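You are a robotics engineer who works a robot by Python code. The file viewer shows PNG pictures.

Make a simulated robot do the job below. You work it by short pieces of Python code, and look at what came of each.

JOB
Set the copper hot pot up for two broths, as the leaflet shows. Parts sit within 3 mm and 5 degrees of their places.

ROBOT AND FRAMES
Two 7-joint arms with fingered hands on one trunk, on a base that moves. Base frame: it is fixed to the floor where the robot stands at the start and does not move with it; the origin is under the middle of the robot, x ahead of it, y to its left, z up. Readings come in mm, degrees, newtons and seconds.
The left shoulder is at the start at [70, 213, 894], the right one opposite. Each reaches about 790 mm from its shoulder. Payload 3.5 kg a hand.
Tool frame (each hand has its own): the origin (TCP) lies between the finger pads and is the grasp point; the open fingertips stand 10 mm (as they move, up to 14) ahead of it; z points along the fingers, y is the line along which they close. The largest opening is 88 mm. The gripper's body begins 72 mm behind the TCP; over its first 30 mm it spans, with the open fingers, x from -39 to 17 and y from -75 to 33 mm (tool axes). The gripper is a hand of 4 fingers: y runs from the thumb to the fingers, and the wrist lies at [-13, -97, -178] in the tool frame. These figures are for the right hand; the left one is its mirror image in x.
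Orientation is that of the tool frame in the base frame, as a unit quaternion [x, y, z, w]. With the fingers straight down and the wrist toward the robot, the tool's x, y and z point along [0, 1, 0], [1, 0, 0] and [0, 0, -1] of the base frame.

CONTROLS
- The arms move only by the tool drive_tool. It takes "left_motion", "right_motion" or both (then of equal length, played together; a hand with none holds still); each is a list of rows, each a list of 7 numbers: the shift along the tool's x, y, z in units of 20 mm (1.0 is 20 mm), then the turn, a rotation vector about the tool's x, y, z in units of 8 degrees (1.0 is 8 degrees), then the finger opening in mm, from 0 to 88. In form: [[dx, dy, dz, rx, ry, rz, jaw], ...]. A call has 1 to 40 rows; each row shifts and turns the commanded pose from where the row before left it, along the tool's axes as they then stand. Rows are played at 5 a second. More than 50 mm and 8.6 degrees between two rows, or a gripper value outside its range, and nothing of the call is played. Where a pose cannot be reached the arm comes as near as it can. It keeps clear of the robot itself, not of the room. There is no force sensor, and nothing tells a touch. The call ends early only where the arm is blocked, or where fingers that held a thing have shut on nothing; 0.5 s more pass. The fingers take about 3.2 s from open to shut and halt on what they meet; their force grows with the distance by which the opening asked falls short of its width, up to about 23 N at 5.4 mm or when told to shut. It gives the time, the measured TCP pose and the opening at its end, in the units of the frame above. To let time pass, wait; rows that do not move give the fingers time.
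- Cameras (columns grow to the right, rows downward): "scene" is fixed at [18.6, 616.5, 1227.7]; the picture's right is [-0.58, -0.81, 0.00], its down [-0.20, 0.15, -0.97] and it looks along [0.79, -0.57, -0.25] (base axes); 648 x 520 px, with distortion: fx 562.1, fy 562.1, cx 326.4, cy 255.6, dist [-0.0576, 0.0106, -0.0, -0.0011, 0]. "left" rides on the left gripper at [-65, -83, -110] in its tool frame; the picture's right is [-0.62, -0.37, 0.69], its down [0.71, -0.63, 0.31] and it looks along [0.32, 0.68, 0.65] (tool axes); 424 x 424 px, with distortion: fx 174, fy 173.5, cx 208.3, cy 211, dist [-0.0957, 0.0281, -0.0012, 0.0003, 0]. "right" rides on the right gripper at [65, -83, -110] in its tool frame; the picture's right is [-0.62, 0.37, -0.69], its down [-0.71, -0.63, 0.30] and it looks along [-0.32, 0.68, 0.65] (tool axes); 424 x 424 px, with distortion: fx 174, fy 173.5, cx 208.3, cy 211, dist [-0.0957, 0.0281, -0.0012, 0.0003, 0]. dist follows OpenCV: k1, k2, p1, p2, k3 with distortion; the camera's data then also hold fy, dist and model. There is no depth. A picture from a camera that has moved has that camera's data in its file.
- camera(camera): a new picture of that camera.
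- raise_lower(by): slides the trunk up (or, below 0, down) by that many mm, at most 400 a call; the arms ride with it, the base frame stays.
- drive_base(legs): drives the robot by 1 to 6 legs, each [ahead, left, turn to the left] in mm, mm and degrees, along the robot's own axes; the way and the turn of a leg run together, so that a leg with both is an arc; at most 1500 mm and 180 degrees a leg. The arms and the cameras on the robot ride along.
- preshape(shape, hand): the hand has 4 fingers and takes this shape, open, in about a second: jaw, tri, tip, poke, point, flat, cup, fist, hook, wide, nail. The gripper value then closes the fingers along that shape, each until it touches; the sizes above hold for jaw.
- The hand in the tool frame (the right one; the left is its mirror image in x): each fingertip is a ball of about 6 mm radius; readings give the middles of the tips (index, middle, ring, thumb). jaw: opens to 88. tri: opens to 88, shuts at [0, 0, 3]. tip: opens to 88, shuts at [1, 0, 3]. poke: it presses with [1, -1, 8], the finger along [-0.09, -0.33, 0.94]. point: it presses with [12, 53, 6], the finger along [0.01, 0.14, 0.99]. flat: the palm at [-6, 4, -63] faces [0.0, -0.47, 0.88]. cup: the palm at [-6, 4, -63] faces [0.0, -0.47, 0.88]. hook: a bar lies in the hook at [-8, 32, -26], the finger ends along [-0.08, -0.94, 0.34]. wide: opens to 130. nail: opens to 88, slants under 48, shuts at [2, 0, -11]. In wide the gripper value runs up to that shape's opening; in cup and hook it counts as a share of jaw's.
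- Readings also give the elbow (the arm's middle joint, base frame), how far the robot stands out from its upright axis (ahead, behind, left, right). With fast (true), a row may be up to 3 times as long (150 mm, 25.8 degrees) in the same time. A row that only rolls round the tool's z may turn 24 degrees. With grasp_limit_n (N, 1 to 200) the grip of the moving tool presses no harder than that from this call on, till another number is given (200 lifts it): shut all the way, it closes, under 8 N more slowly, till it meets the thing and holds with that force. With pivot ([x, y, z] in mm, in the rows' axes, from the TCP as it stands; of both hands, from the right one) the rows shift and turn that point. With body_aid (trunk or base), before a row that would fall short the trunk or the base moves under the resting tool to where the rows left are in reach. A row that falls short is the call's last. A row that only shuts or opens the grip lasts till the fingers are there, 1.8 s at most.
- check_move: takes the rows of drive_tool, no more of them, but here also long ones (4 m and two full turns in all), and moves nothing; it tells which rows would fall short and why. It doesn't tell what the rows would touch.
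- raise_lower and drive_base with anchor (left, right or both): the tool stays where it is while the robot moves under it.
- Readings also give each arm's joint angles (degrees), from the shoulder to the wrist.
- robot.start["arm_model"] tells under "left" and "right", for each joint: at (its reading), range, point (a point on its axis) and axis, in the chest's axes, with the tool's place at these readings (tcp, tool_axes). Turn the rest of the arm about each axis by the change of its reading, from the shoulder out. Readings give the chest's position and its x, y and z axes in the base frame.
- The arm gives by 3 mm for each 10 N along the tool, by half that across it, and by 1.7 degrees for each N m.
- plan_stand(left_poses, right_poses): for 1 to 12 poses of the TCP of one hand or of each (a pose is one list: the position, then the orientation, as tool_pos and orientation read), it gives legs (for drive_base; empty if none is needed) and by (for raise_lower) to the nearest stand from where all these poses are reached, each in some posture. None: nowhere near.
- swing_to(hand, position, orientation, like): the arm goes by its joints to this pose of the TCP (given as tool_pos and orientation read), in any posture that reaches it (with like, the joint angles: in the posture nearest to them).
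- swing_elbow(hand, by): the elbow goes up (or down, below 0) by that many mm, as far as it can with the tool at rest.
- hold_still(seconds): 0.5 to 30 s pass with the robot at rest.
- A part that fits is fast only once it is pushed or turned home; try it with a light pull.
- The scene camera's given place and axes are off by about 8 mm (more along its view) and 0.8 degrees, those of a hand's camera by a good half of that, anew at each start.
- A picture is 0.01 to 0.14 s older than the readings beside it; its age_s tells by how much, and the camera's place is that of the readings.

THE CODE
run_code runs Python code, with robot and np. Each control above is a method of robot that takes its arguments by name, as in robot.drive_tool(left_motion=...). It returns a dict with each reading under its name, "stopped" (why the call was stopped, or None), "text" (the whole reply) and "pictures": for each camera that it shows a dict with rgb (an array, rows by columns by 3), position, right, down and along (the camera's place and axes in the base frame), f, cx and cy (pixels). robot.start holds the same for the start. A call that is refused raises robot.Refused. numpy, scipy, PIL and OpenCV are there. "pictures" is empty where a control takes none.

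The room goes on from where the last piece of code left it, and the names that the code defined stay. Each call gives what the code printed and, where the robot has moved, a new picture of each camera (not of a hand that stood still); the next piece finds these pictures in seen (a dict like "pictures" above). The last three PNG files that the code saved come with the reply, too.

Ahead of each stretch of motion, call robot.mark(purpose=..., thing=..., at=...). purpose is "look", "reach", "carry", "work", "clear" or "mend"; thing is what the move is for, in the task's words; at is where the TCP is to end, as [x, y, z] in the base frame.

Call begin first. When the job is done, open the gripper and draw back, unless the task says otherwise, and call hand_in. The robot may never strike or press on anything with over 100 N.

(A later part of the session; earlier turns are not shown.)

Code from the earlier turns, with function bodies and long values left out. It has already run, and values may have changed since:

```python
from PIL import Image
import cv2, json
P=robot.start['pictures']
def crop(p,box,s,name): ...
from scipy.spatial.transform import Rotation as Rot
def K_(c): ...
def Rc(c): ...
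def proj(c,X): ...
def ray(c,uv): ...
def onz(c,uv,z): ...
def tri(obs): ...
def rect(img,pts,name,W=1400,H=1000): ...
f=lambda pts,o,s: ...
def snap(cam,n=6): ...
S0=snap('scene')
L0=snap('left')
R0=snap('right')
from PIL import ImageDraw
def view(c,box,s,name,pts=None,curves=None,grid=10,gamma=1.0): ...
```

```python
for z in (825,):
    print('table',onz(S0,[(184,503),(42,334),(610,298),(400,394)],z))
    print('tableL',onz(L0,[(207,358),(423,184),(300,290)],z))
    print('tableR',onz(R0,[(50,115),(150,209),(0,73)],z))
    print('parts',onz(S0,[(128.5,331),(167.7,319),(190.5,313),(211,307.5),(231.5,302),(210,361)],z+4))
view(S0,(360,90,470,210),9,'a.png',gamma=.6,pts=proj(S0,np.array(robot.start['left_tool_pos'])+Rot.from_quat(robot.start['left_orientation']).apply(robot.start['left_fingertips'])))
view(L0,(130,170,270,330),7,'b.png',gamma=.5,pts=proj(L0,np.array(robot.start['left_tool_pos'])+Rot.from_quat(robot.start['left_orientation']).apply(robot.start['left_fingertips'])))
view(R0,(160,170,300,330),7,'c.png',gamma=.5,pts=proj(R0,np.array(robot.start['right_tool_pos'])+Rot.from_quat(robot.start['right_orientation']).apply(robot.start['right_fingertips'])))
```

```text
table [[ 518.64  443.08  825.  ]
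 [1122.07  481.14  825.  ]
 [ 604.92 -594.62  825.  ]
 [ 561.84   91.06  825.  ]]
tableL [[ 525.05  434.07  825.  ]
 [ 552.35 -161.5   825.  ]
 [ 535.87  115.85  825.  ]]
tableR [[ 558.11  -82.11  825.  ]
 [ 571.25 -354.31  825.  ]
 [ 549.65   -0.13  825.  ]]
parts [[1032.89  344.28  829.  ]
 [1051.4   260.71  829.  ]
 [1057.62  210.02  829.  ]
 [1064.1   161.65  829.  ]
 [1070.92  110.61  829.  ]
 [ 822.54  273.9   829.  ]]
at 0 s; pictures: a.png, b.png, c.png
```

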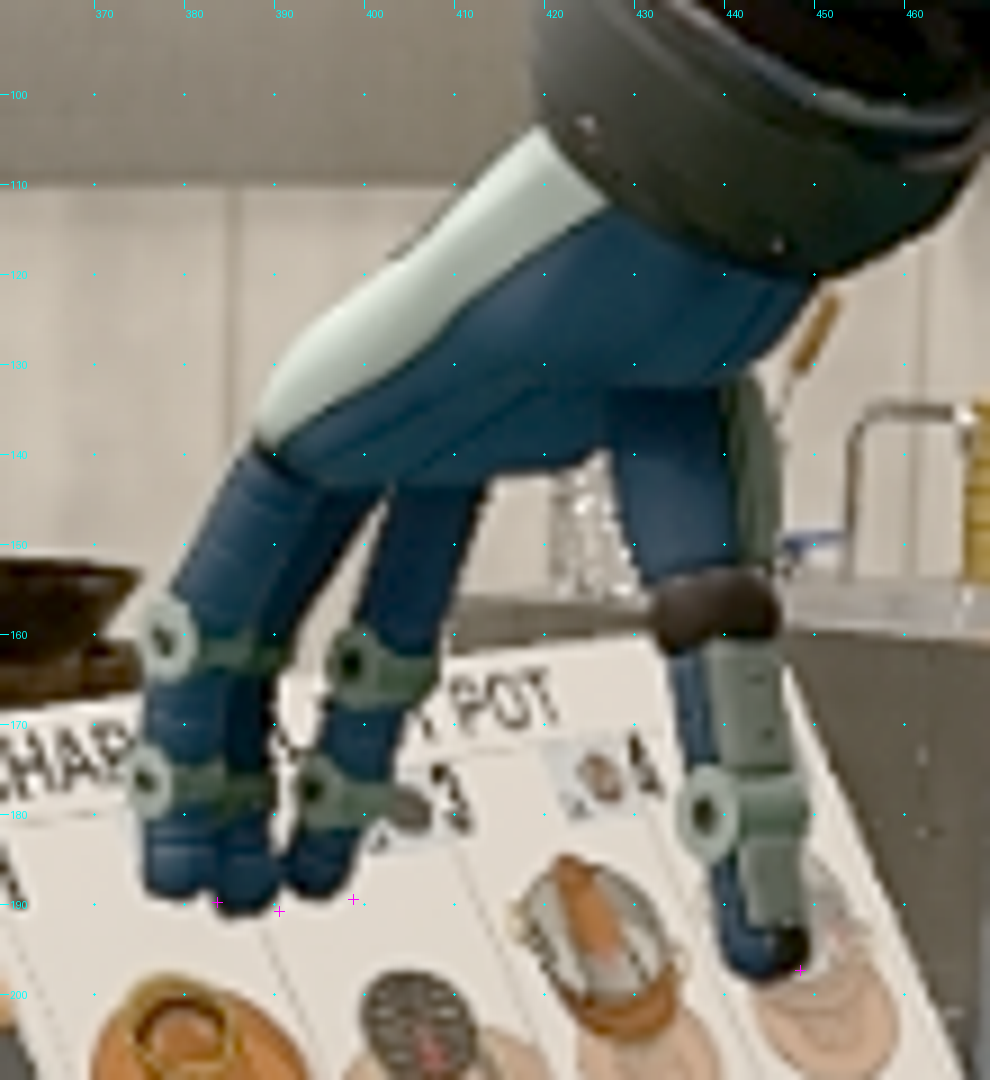

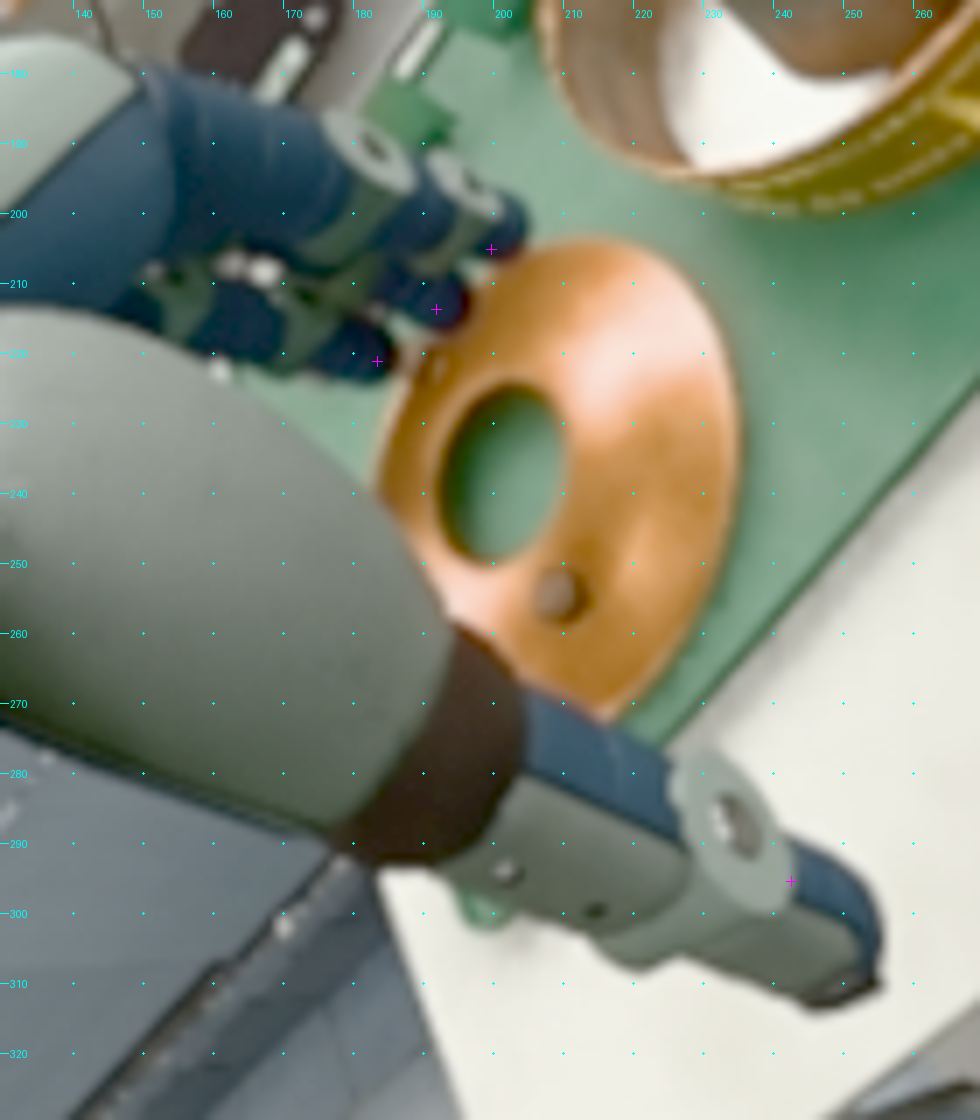

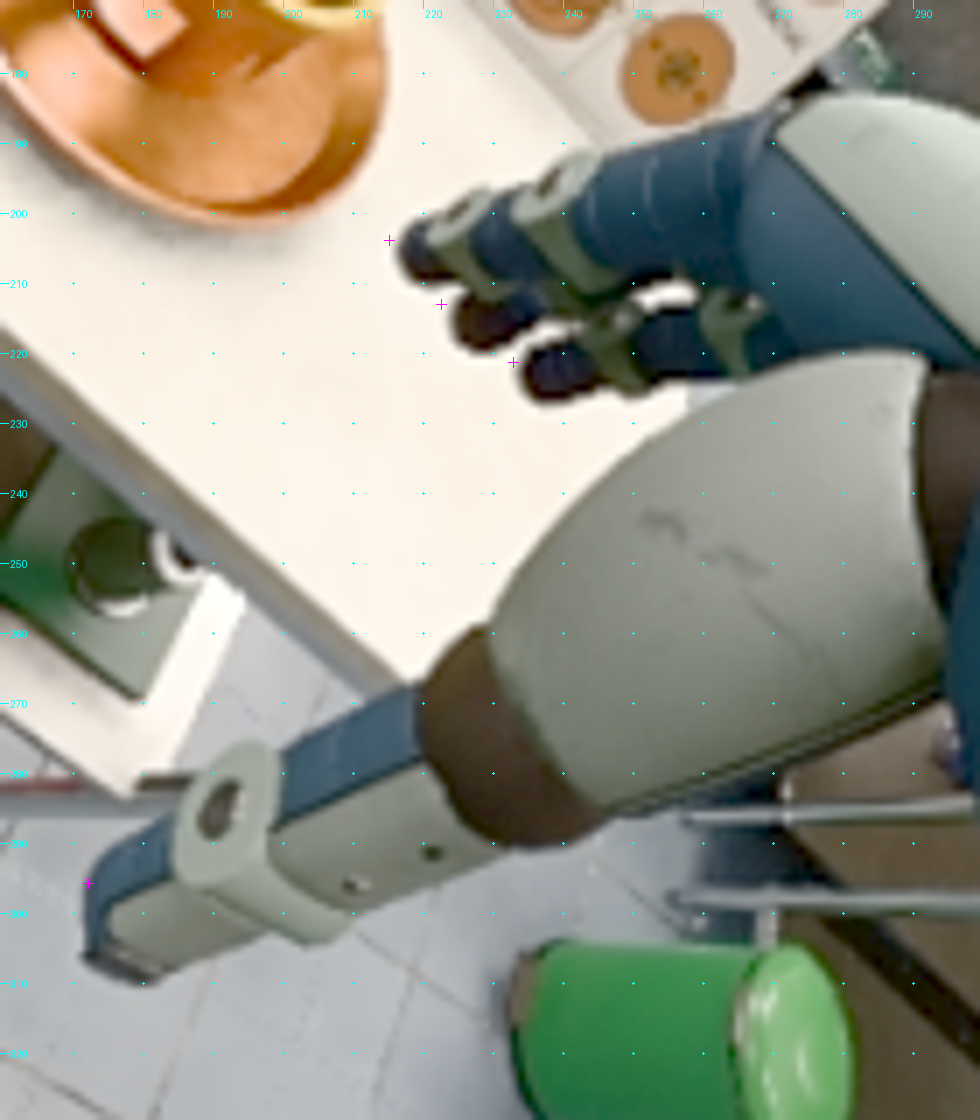

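```python
view(L0,(0,0,424,424),2.6,'a.png',gamma=.55,grid=50)
view(R0,(0,0,424,424),2.6,'b.png',gamma=.55,grid=50)
view(S0,(0,0,648,520),2.2,'c.png',gamma=.55,grid=50)
RD=np.array([[0,1,0],[1,0,0],[0,0,-1.]]).T
def ori(yaw=0,pitch=0,roll=0):
    # yaw about world z; pitch>0: fingers tilt away from the wrist; roll about the closing axis (roll>0: fingers point to the left of it)
    return Rot.from_euler('z',yaw,degrees=True).as_matrix()@Rot.from_euler('x',roll,degrees=True).as_matrix()@Rot.from_euler('y',-pitch,degrees=True).as_matrix()@RD
def pose(p,R): return [float(x) for x in p]+[float(x) for x in Rot.from_matrix(R).as_quat()]
for kw in [dict(left_poses=[pose((1033,344,865),ori())]),dict(left_poses=[pose((1067,136,875),ori(4))]),dict(right_poses=[pose((1067,136,875),ori(4))]),dict(left_poses=[pose((1067,136,875),ori(184))]),dict(left_poses=[pose((1400,136,875),ori(4))]),dict(left_poses=[pose((1200,136,875),ori(4))])]:
    try: print(robot.plan_stand(**kw)['text'])
    except Exception as e: print(e)
```

```text
legs: [[225.0, 300.0, 0.0], [0.0, 0.0, -60.0]]
by: 100.0
legs: [[225.0, 75.0, 0.0], [0.0, 0.0, -60.0]]
by: 100.0
legs: [[750.0, 750.0, 0.0]]
by: 0.0
legs: None
by: None
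legs: None
by: None
legs: [[825.0, 750.0, 0.0], [0.0, 0.0, -90.0]]
by: 100.0
at 0 s; pictures: scene, a.png, b.png, c.png
```

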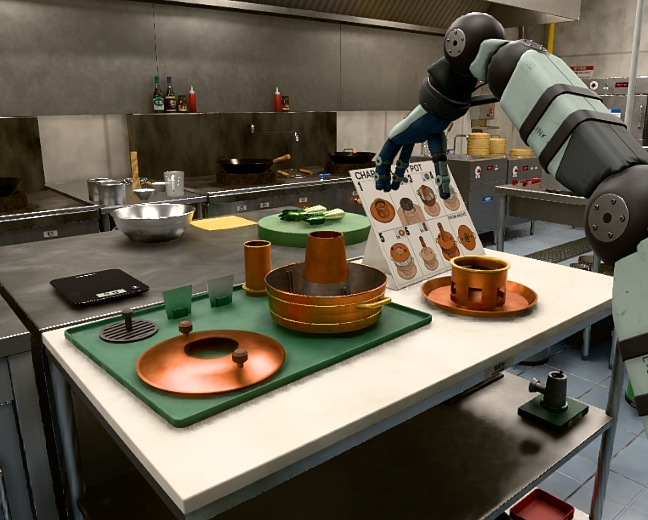

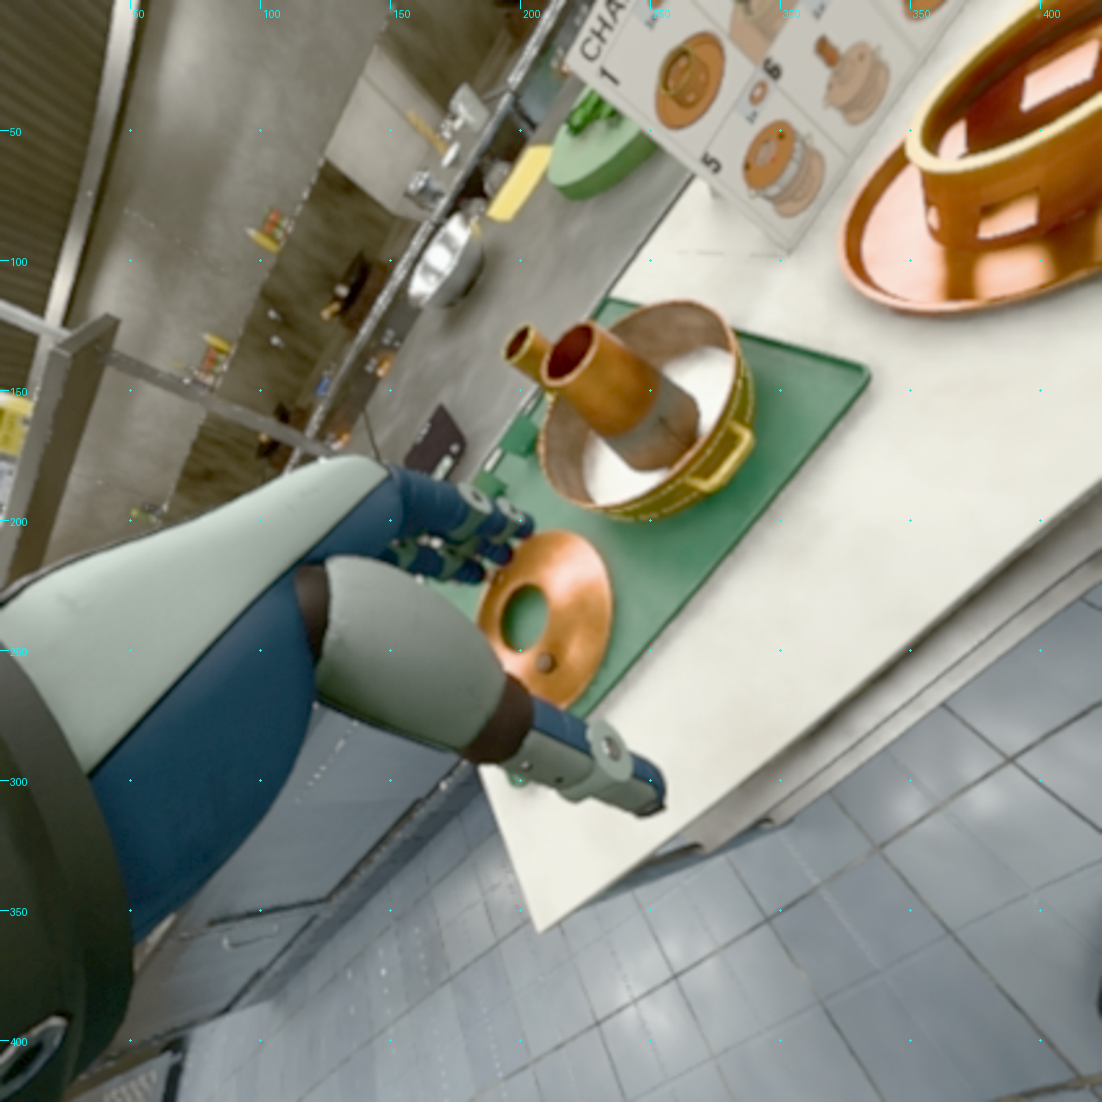

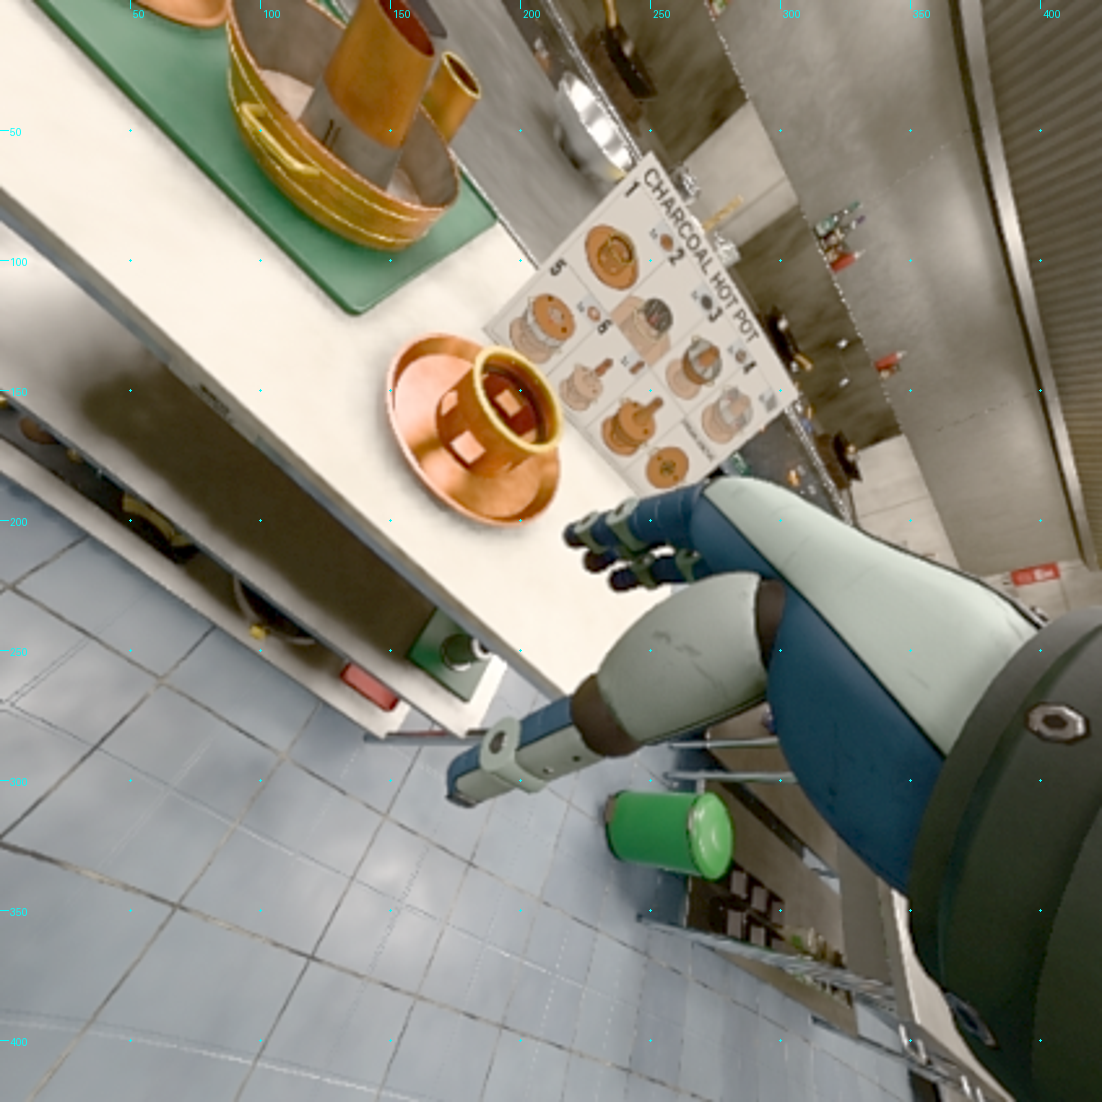

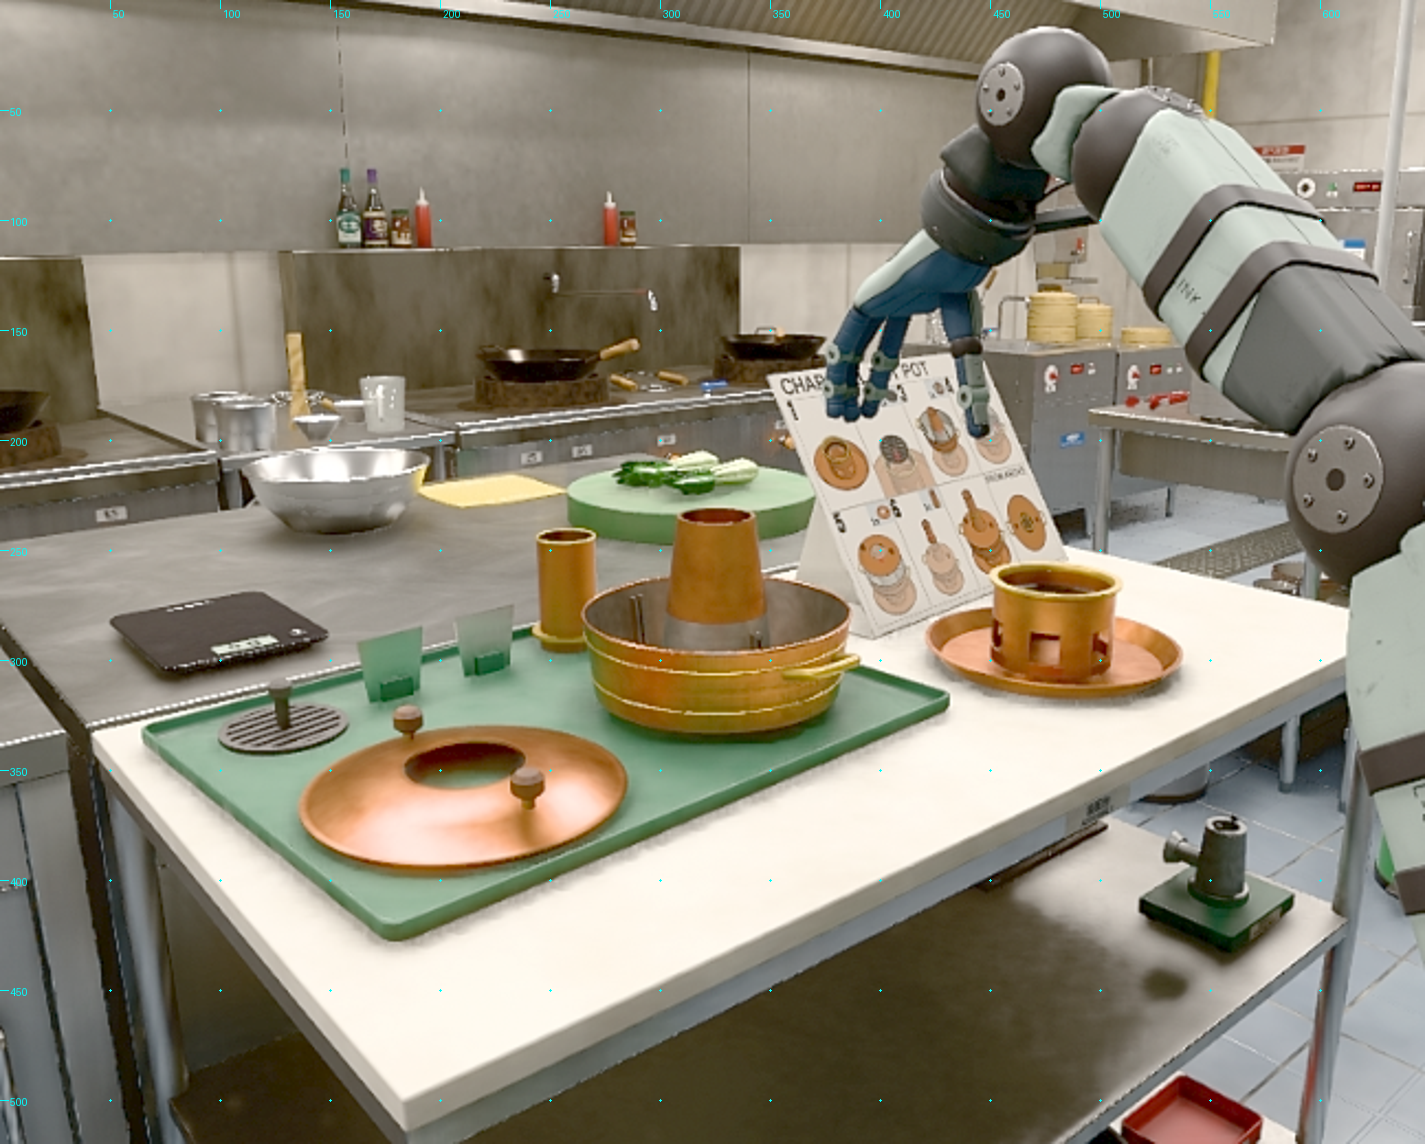

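```python
view(R0,(180,0,360,200),6,'a.png',gamma=.7)
view(S0,(120,65,380,235),6,'b.png',gamma=.7)
view(L0,(80,0,380,125),5,'c.png',gamma=.7)
print(onz(L0,[(422,380)],250),onz(L0,[(422,380)],100))
```

```text
[[239.4  140.39 250.  ]] [[203.47 161.2  100.  ]]
at 0 s; pictures: a.png, b.png, c.png
```

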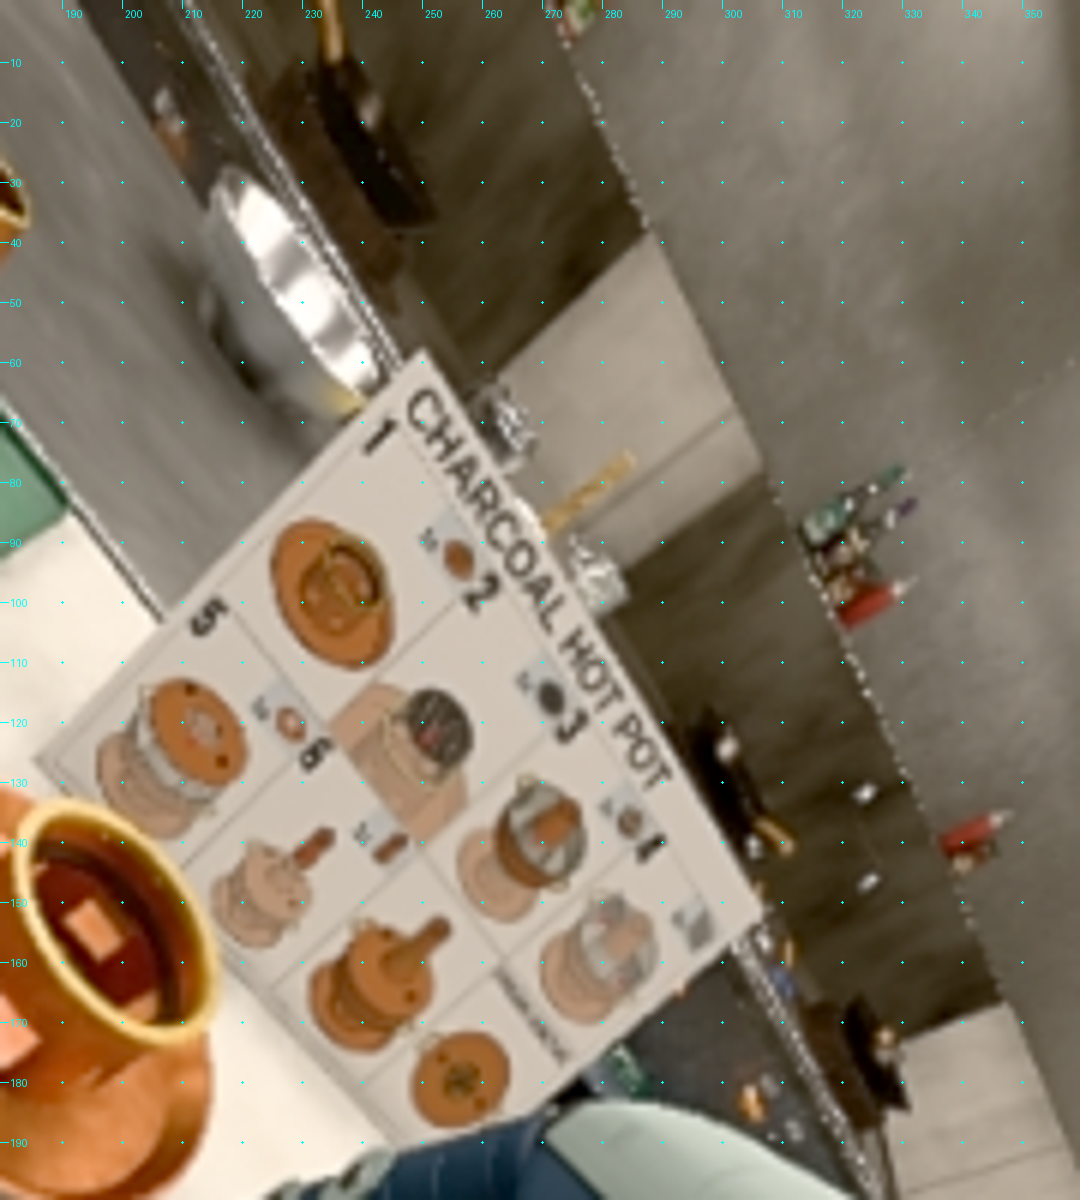

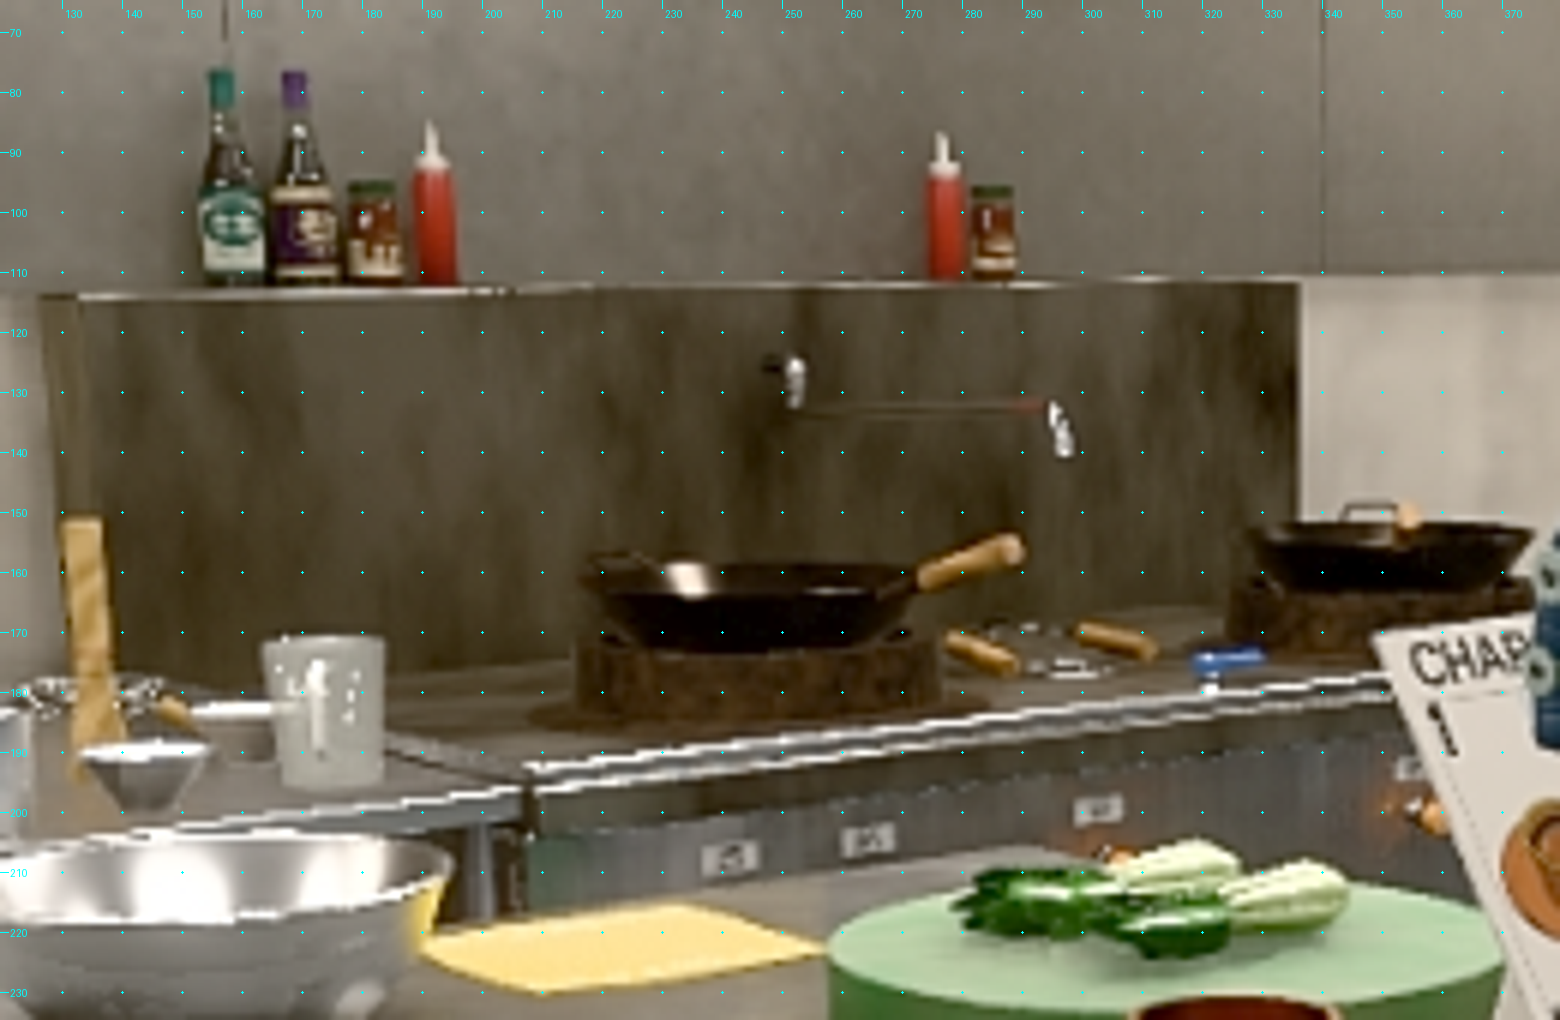

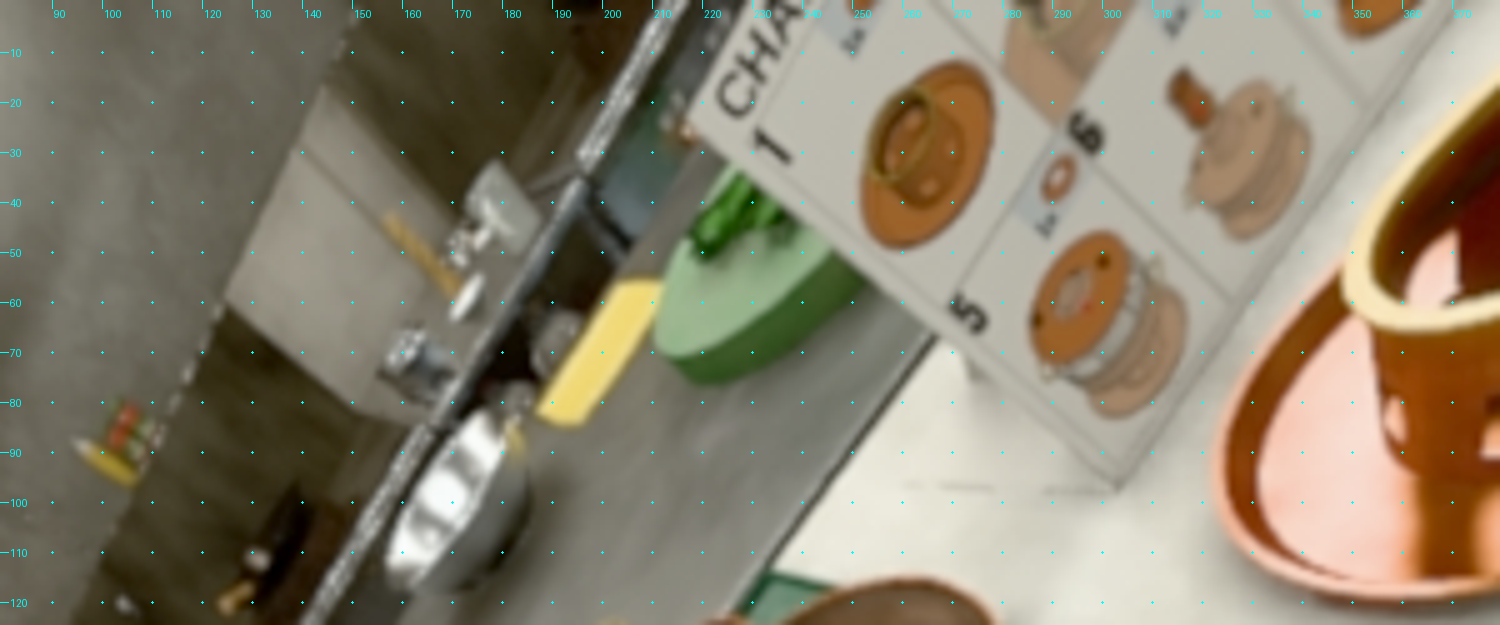

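```python
lib=r'''
import numpy as np, cv2
from scipy.spatial.transform import Rotation as Rot
from scipy import ndimage as ndi
def rv(v): return cv2.Rodrigues(np.radians(np.asarray(v,float)))[0]
def pj(c,R,p,X):
    Y=(np.atleast_2d(X)-p)@R.T
    x=Y[:,0]/Y[:,2]; y=Y[:,1]/Y[:,2]; k1,k2,p1,p2,k3=c['dist']; r2=x*x+y*y
    s=1+k1*r2+k2*r2*r2
    return np.stack([c['f']*(x*s+2*p1*x*y+p2*(r2+2*x*x))+c['cx'],c['fy']*(y*s+p1*(r2+2*y*y)+2*p2*x*y)+c['cy']],1)
class BA:
    def __init__(s): s.v={}; s.pri={}; s.pics={}; s.obs={}
    def add(s,n,val,sig=1e3):
        val=np.atleast_1d(np.array(val,float)); s.v[n]=val.copy(); s.pri[n]=(val.copy(),np.broadcast_to(np.array(sig,float),val.shape).copy())
    def pic(s,n,typ,c,tool=None):
        M=np.array([c['right'],c['down'],c['along']],float); U,_,V=np.linalg.svd(M)
        s.pics[n]=dict(typ=typ,c=c,R=U@V,p=np.array(c['position'],float),tool=tool)
        if typ!='scene': s.add('n_'+n,np.zeros(6),[.1]*3+[.25]*3)
    def cdeps(s,n): return ['c_scene'] if s.pics[n]['typ']=='scene' else ['c_'+s.pics[n]['typ'],'n_'+n]
    def tool(s,n):
        p,R=s.pics[n]['tool']; e=s.v['n_'+n]; return p+e[3:],rv(e[:3])@R
    def Rp(s,n):
        q=s.pics[n]; e=s.v['c_'+q['typ']]
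        R=rv(e[:3])@q['R']; p=q['p']+e[3:]@q['R']
        if q['typ']!='scene':
            e=s.v['n_'+n]; D=rv(e[:3]); t=q['tool'][0]; R=R@D.T; p=t+D@(p-t)+e[3:]
        return R,p
    def cam(s,n):
        R,p=s.Rp(n); c=dict(s.pics[n]['c']); c.update(right=R[0],down=R[1],along=R[2],position=p); return c
    def proj(s,n,X): return pj(s.pics[n]['c'],*s.Rp(n),X)
    def pt(s,key,n,deps,fn,uv,sig=.5):
        uv=np.array(uv,float).reshape(-1,2)
        s.obs[(key,n)]=(list(dict.fromkeys(s.cdeps(n)+deps)),lambda:((s.proj(n,fn())-uv)/sig).ravel())
    def edge(s,key,n,deps,fn,uv,nrm,sig=.5):
        s.obs[(key,n)]=(list(dict.fromkeys(s.cdeps(n)+deps)),lambda:((s.proj(n,fn())-uv)*nrm).sum(1)/sig)
    def solve(s,it=6,free=None,verbose=False):
        names=[n for n in s.v if free is None or n in free]; off={};k=0
        for n in names: off[n]=k;k+=len(s.v[n])
        for _ in range(it):
            H=np.zeros((k,k));g=np.zeros(k);cost=0
            for n in names:
                m,sg=s.pri[n]; i=np.arange(len(m))+off[n]; H[i,i]+=1/sg**2; g[i]+=(s.v[n]-m)/sg**2
            for key,(deps,f) in s.obs.items():
                dd=[d for d in deps if d in off]
                if not dd: continue
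                r=f(); J=[];idx=[]
                if len(r)==0: continue
                for d in dd:
                    for j in range(len(s.v[d])):
                        s.v[d][j]+=1e-4; J.append((f()-r)/1e-4); s.v[d][j]-=1e-4; idx.append(off[d]+j)
                J=np.array(J); w=1/(1+(r/2)**2); cost+=(w*r*r).sum()
                H[np.ix_(idx,idx)]+=(J*w)@J.T; g[idx]+=(J*w)@r
            dx=-np.linalg.solve(H,g)
            for n in names: s.v[n]+=dx[off[n]:off[n]+len(s.v[n])]
            if verbose: print(round(cost,1),np.abs(dx).max().round(3))
            if np.abs(dx).max()<.01: break
        C=np.linalg.inv(H); s.C=C; s.off=off
        s.sd={n:np.sqrt(np.diag(C)[off[n]:off[n]+len(s.v[n])]) for n in names}
    def show(s,*ns):
        for n in ns: print(n,s.v[n],'+-',s.sd.get(n))
    def report(s,th=1.3):
        for key,(d,f) in s.obs.items():
            r=f()
            if len(r) and np.sqrt((r**2).mean())>th: print('  res',key,len(r),np.sqrt((r**2).mean()).round(2),r.round(1) if len(r)<9 else '')
def find_edges(img,uv,nrm,rng=2.5,w=None,pol=0,th=6,sm=.5):
    # subpixel edge along the normals; w: colour weights, pol: sign of the change along the normal
    im=img.astype(float); ts=np.arange(-rng-1,rng+1.01,.125); tan=np.c_[-nrm[:,1],nrm[:,0]]
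    prof=0
    for o in (-.7,0,.7):
        Q=uv[:,None,:]+ts[None,:,None]*nrm[:,None,:]+o*tan[:,None,:]
        prof=prof+np.stack([ndi.map_coordinates(im[...,c],[Q[...,1],Q[...,0]],order=3,mode='nearest') for c in range(3)],-1)/3
    d=ndi.gaussian_filter1d(prof,sm/.125,axis=1,order=1)/.125
    if w is None and pol==0: m=np.linalg.norm(d,axis=2)/3**.5
    else:
        m=d@np.array(w if w is not None else [1/3.]*3); m=m*pol if pol else np.abs(m)
    m=m[:,8:-8]; ts=ts[8:-8]; i=m.argmax(1); ok=(i>0)&(i<len(ts)-1); i=i.clip(1,len(ts)-2); a=np.arange(len(uv))
    y0,y1,y2=m[a,i-1],m[a,i],m[a,i+1]; t=ts[i]+.125*np.clip(.5*(y0-y2)/(y0-2*y1+y2-1e-9),-1,1)
    ok&=(y1>th)&(uv[:,0]>3)&(uv[:,1]>3)&(uv[:,0]<img.shape[1]-4)&(uv[:,1]<img.shape[0]-4)
    return uv+t[:,None]*nrm,ok,y1
'''
exec(lib)
B=BA()
B.add('c_scene',np.zeros(6),[.6]*3+[6,6,10]); B.add('c_left',np.zeros(6),[.45]*3+[3.5,3.5,5]); B.add('c_right',np.zeros(6),[.45]*3+[3.5,3.5,5])
def toolof(r,h): return np.array(r[h+'_tool_pos'],float),Rot.from_quat(r[h+'_orientation']).as_matrix()
st=robot.start
B.pic('S0','scene',S0); B.pic('L0','left',L0,toolof(st,'left')); B.pic('R0','right',R0,toolof(st,'right'))
def land(name,obs,sig=.5):
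    if name not in B.v: B.add(name,tri([(B.cam(n),uv) for n,uv in obs.items()])[0])
    for n,uv in obs.items(): B.pt(name,n,[name],lambda name=name:B.v[name],uv,sig)
land('leafBL',dict(S0=(397.2,289.6),R0=(185,126.4),L0=(303.2,97.4)))
land('leafTL',dict(S0=(348.2,170.1),R0=(250,57.5),L0=(216.6,23.2)))
land('leafTR',dict(S0=(445.6,159.3),R0=(307,152.4)))
land('k5a',dict(S0=(391.8,248.2),R0=(211.3,114.3),L0=(286.9,63.6)),.35)
land('k5b',dict(S0=(405,250),R0=(216.6,126.5),L0=(300.2,51.9)),.35)
land('ring5',dict(S0=(401.4,232.2),R0=(228,120.3),L0=(291.1,35.2)),.35)
land('stick',dict(S0=(133.3,150.8),R0=(284.8,75.6),L0=(156.3,42.8)),.7)
land('wallc',dict(R0=(287.6,38.3),L0=(124.6,59.8),S0=(37,116.7)),.8)
land('gcap',dict(S0=(156.5,79.2),R0=(328.8,78.4)))
land('pcap',dict(S0=(168.7,79.5),R0=(331,84.2)))
land('wallr',dict(S0=(336.2,111.6),R0=(347,166.4)))
land('rb2',dict(S0=(277,92.5),R0=(345.5,136.6)))
land('rb1',dict(S0=(191.7,91.5),R0=(329.3,97.8)))
land('tabFL',dict(S0=(183.4,501.6),L0=(207.4,358.5)),.8)
land('knob1',dict(S0=(239.6,355.5),L0=(209.3,254.6)),.5)
# left fingertips in the scene camera
tips=np.array(st['left_fingertips'])
B.pt('tips0','S0',['n_L0'],lambda tips=tips:B.tool('L0')[0]+tips@B.tool('L0')[1].T,[(394.7,185.3),(386.6,187.3),(379.2,185.6),(444,194)],1.2)
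B.solve(10); B.show('c_scene','c_left','c_right','leafBL','tabFL','knob1'); B.report()
```

```text
c_scene [ 0.15 -0.47 -0.29 -1.26  2.92 -3.33] +- [0.24 0.27 0.27 3.73 3.42 7.13]
c_left [ 0.41  0.19  0.35 -0.02  0.39  5.28] +- [0.28 0.28 0.26 1.88 2.74 3.05]
c_right [ 0.36  0.11  0.03 -0.41  0.1   1.02] +- [0.29 0.26 0.3  2.64 2.92 3.68]
leafBL [ 914.02 -241.42  823.87] +- [5.13 4.24 3.77]
tabFL [523.07 440.86 817.1 ] +- [4.36 3.87 4.5 ]
knob1 [733.78 258.67 862.47] +- [4.19 3.1  3.28]
at 0 s; pictures: none, as the robot has not moved
```

```python
Sc=B.cam('S0'); ZT=823.5
def line_edges(c,a,b,n=14,rng=1.8,**k):
    a=np.array(a,float);b=np.array(b,float); t=np.linspace(.08,.92,n); uv=a+t[:,None]*(b-a); d=(b-a)/np.linalg.norm(b-a); nr=np.tile([d[1],-d[0]],(n,1))
    e,ok,m=find_edges(c['rgb'],uv,nr,rng,**k); return e[ok]
def onplane(c,uv,p0,n):
    d=ray(c,uv); t=((p0-c['position'])@n)/(d@n); return c['position']+d*t[:,None]
print('tray',onz(Sc,[(65,331.5),(179,421.5),(431,314.5)],ZT+8),onz(B.cam('L0'),[(232,113.5),(334,141)],ZT+8))
print('table',onz(Sc,[(183.4,501.6),(42,333),(610,298),(400,394)],820))
bt=onz(Sc,[(167.7,319),(190.5,313),(211,307.5),(231.5,302)],ZT); print(bt)
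u=bt[0]-bt[3];u/=np.linalg.norm(u); n=np.cross(u,[0,0,1]); print(np.degrees(np.arctan2(n[1],n[0])))
def ortho(c,p0,ax,ay,w,h,s=8,gamma=.8):
    X,Y=np.meshgrid(np.arange(-w/2,w/2,1/s),np.arange(h/2,-h/2,-1/s))
    Q=np.array(p0,float)+X.reshape(-1,1)*np.array(ax)+Y.reshape(-1,1)*np.array(ay)
    uv=proj(c,Q).reshape(X.shape+(2,)).astype(np.float32)
    a=cv2.remap(c['rgb'],uv[...,0],uv[...,1],cv2.INTER_CUBIC); a=(255*(a/255.)**gamma).astype(np.uint8)
    im=Image.fromarray(a); d=ImageDraw.Draw(im)
    for x in range(-int(w/20)*10,int(w/2),10):
        d.text(((x+w/2)*s,0),str(x),fill=(0,255,255))
        for y in range(-int(h/20)*10,int(h/2),10):
            px,py=(x+w/2)*s,(h/2-y)*s; k=4 if x==0 or y==0 else 1; d.line([(px-k,py),(px+k,py)],fill=(0,255,255)); d.line([(px,py-k),(px,py+k)],fill=(0,255,255))
    for y in range(-int(h/20)*10,int(h/2),10): d.text((0,(h/2-y)*s-5),str(y),fill=(0,255,255))
    return im
ortho(Sc,bt.mean(0)+[0,0,30],-u,[0,0,1],190,90).save('a.png')
for q in [[(161.7,291),(167.7,319)],[(191.3,284),(190.5,313)],[(205.7,280),(211,307.5)],[(233,274),(231.5,302)]]:
    e=line_edges(Sc,*q,n=24,th=2); X=onplane(Sc,e,bt.mean(0),n); s_=(X-bt.mean(0))@-u; pf=np.polyfit(X[:,2]-ZT,s_,1); print(np.round(pf[0],3),pf[1],np.std(s_-np.polyval(pf,X[:,2]-ZT)),len(e))
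pc=tri([(Sc,(325.3,234)),(B.cam('L0'),(218.9,135.2))])[0]; print(pc)
d=pc-Sc['position']; d[2]=0; d/=np.linalg.norm(d)
ortho(Sc,[pc[0],pc[1],ZT+80],np.cross(d,[0,0,1]),[0,0,1],280,220,5).save('b.png')
pe=tri([(Sc,(257,243.4)),(B.cam('R0'),(177.2,28.5)),(B.cam('L0'),(199.2,131.9))]); print(pe); pe=pe[0]
d=pe-Sc['position']; d[2]=0; d/=np.linalg.norm(d)
ortho(Sc,[pe[0],pe[1],ZT+60],np.cross(d,[0,0,1]),[0,0,1],120,160,6).save('c.png')
print(tri([(Sc,(479.7,263.2)),(B.cam('R0'),(199,153.2))]))
```

```text
tray [[1079.93  441.63  831.5 ]
 [ 658.07  389.5   831.5 ]
 [ 739.37 -168.58  831.5 ]] [[1163.95 -106.29  831.5 ]
 [ 731.23 -161.08  831.5 ]]
table [[ 519.49  442.13  820.  ]
 [1128.92  474.3   820.  ]
 [ 588.4  -589.14  820.  ]
 [ 555.31   90.09  820.  ]]
[[1049.68  254.69  823.5 ]
 [1054.94  203.94  823.5 ]
 [1060.5   155.56  823.5 ]
 [1066.34  104.55  823.5 ]]
6.333507337604368
-0.125 -76.33836934015727 0.4483986337253767 24
0.126 -24.41754058635042 0.5935763842105322 24
-0.09 23.117080175016493 0.6775632619643107 23
0.144 74.97293910106502 0.5862605848928936 24
[867.16  -2.1  994.89]
(array([1081.66,   28.32,  939.33]), [array([-0. ,  0.4]), array([-0.1, -0.2]), array([-0. , -0.3])])
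(array([ 759.42, -336.69,  904.75]), [array([0.1, 0.2]), array([ 0.1, -0.1])])
at 0 s; pictures: a.png, b.png, c.png
```

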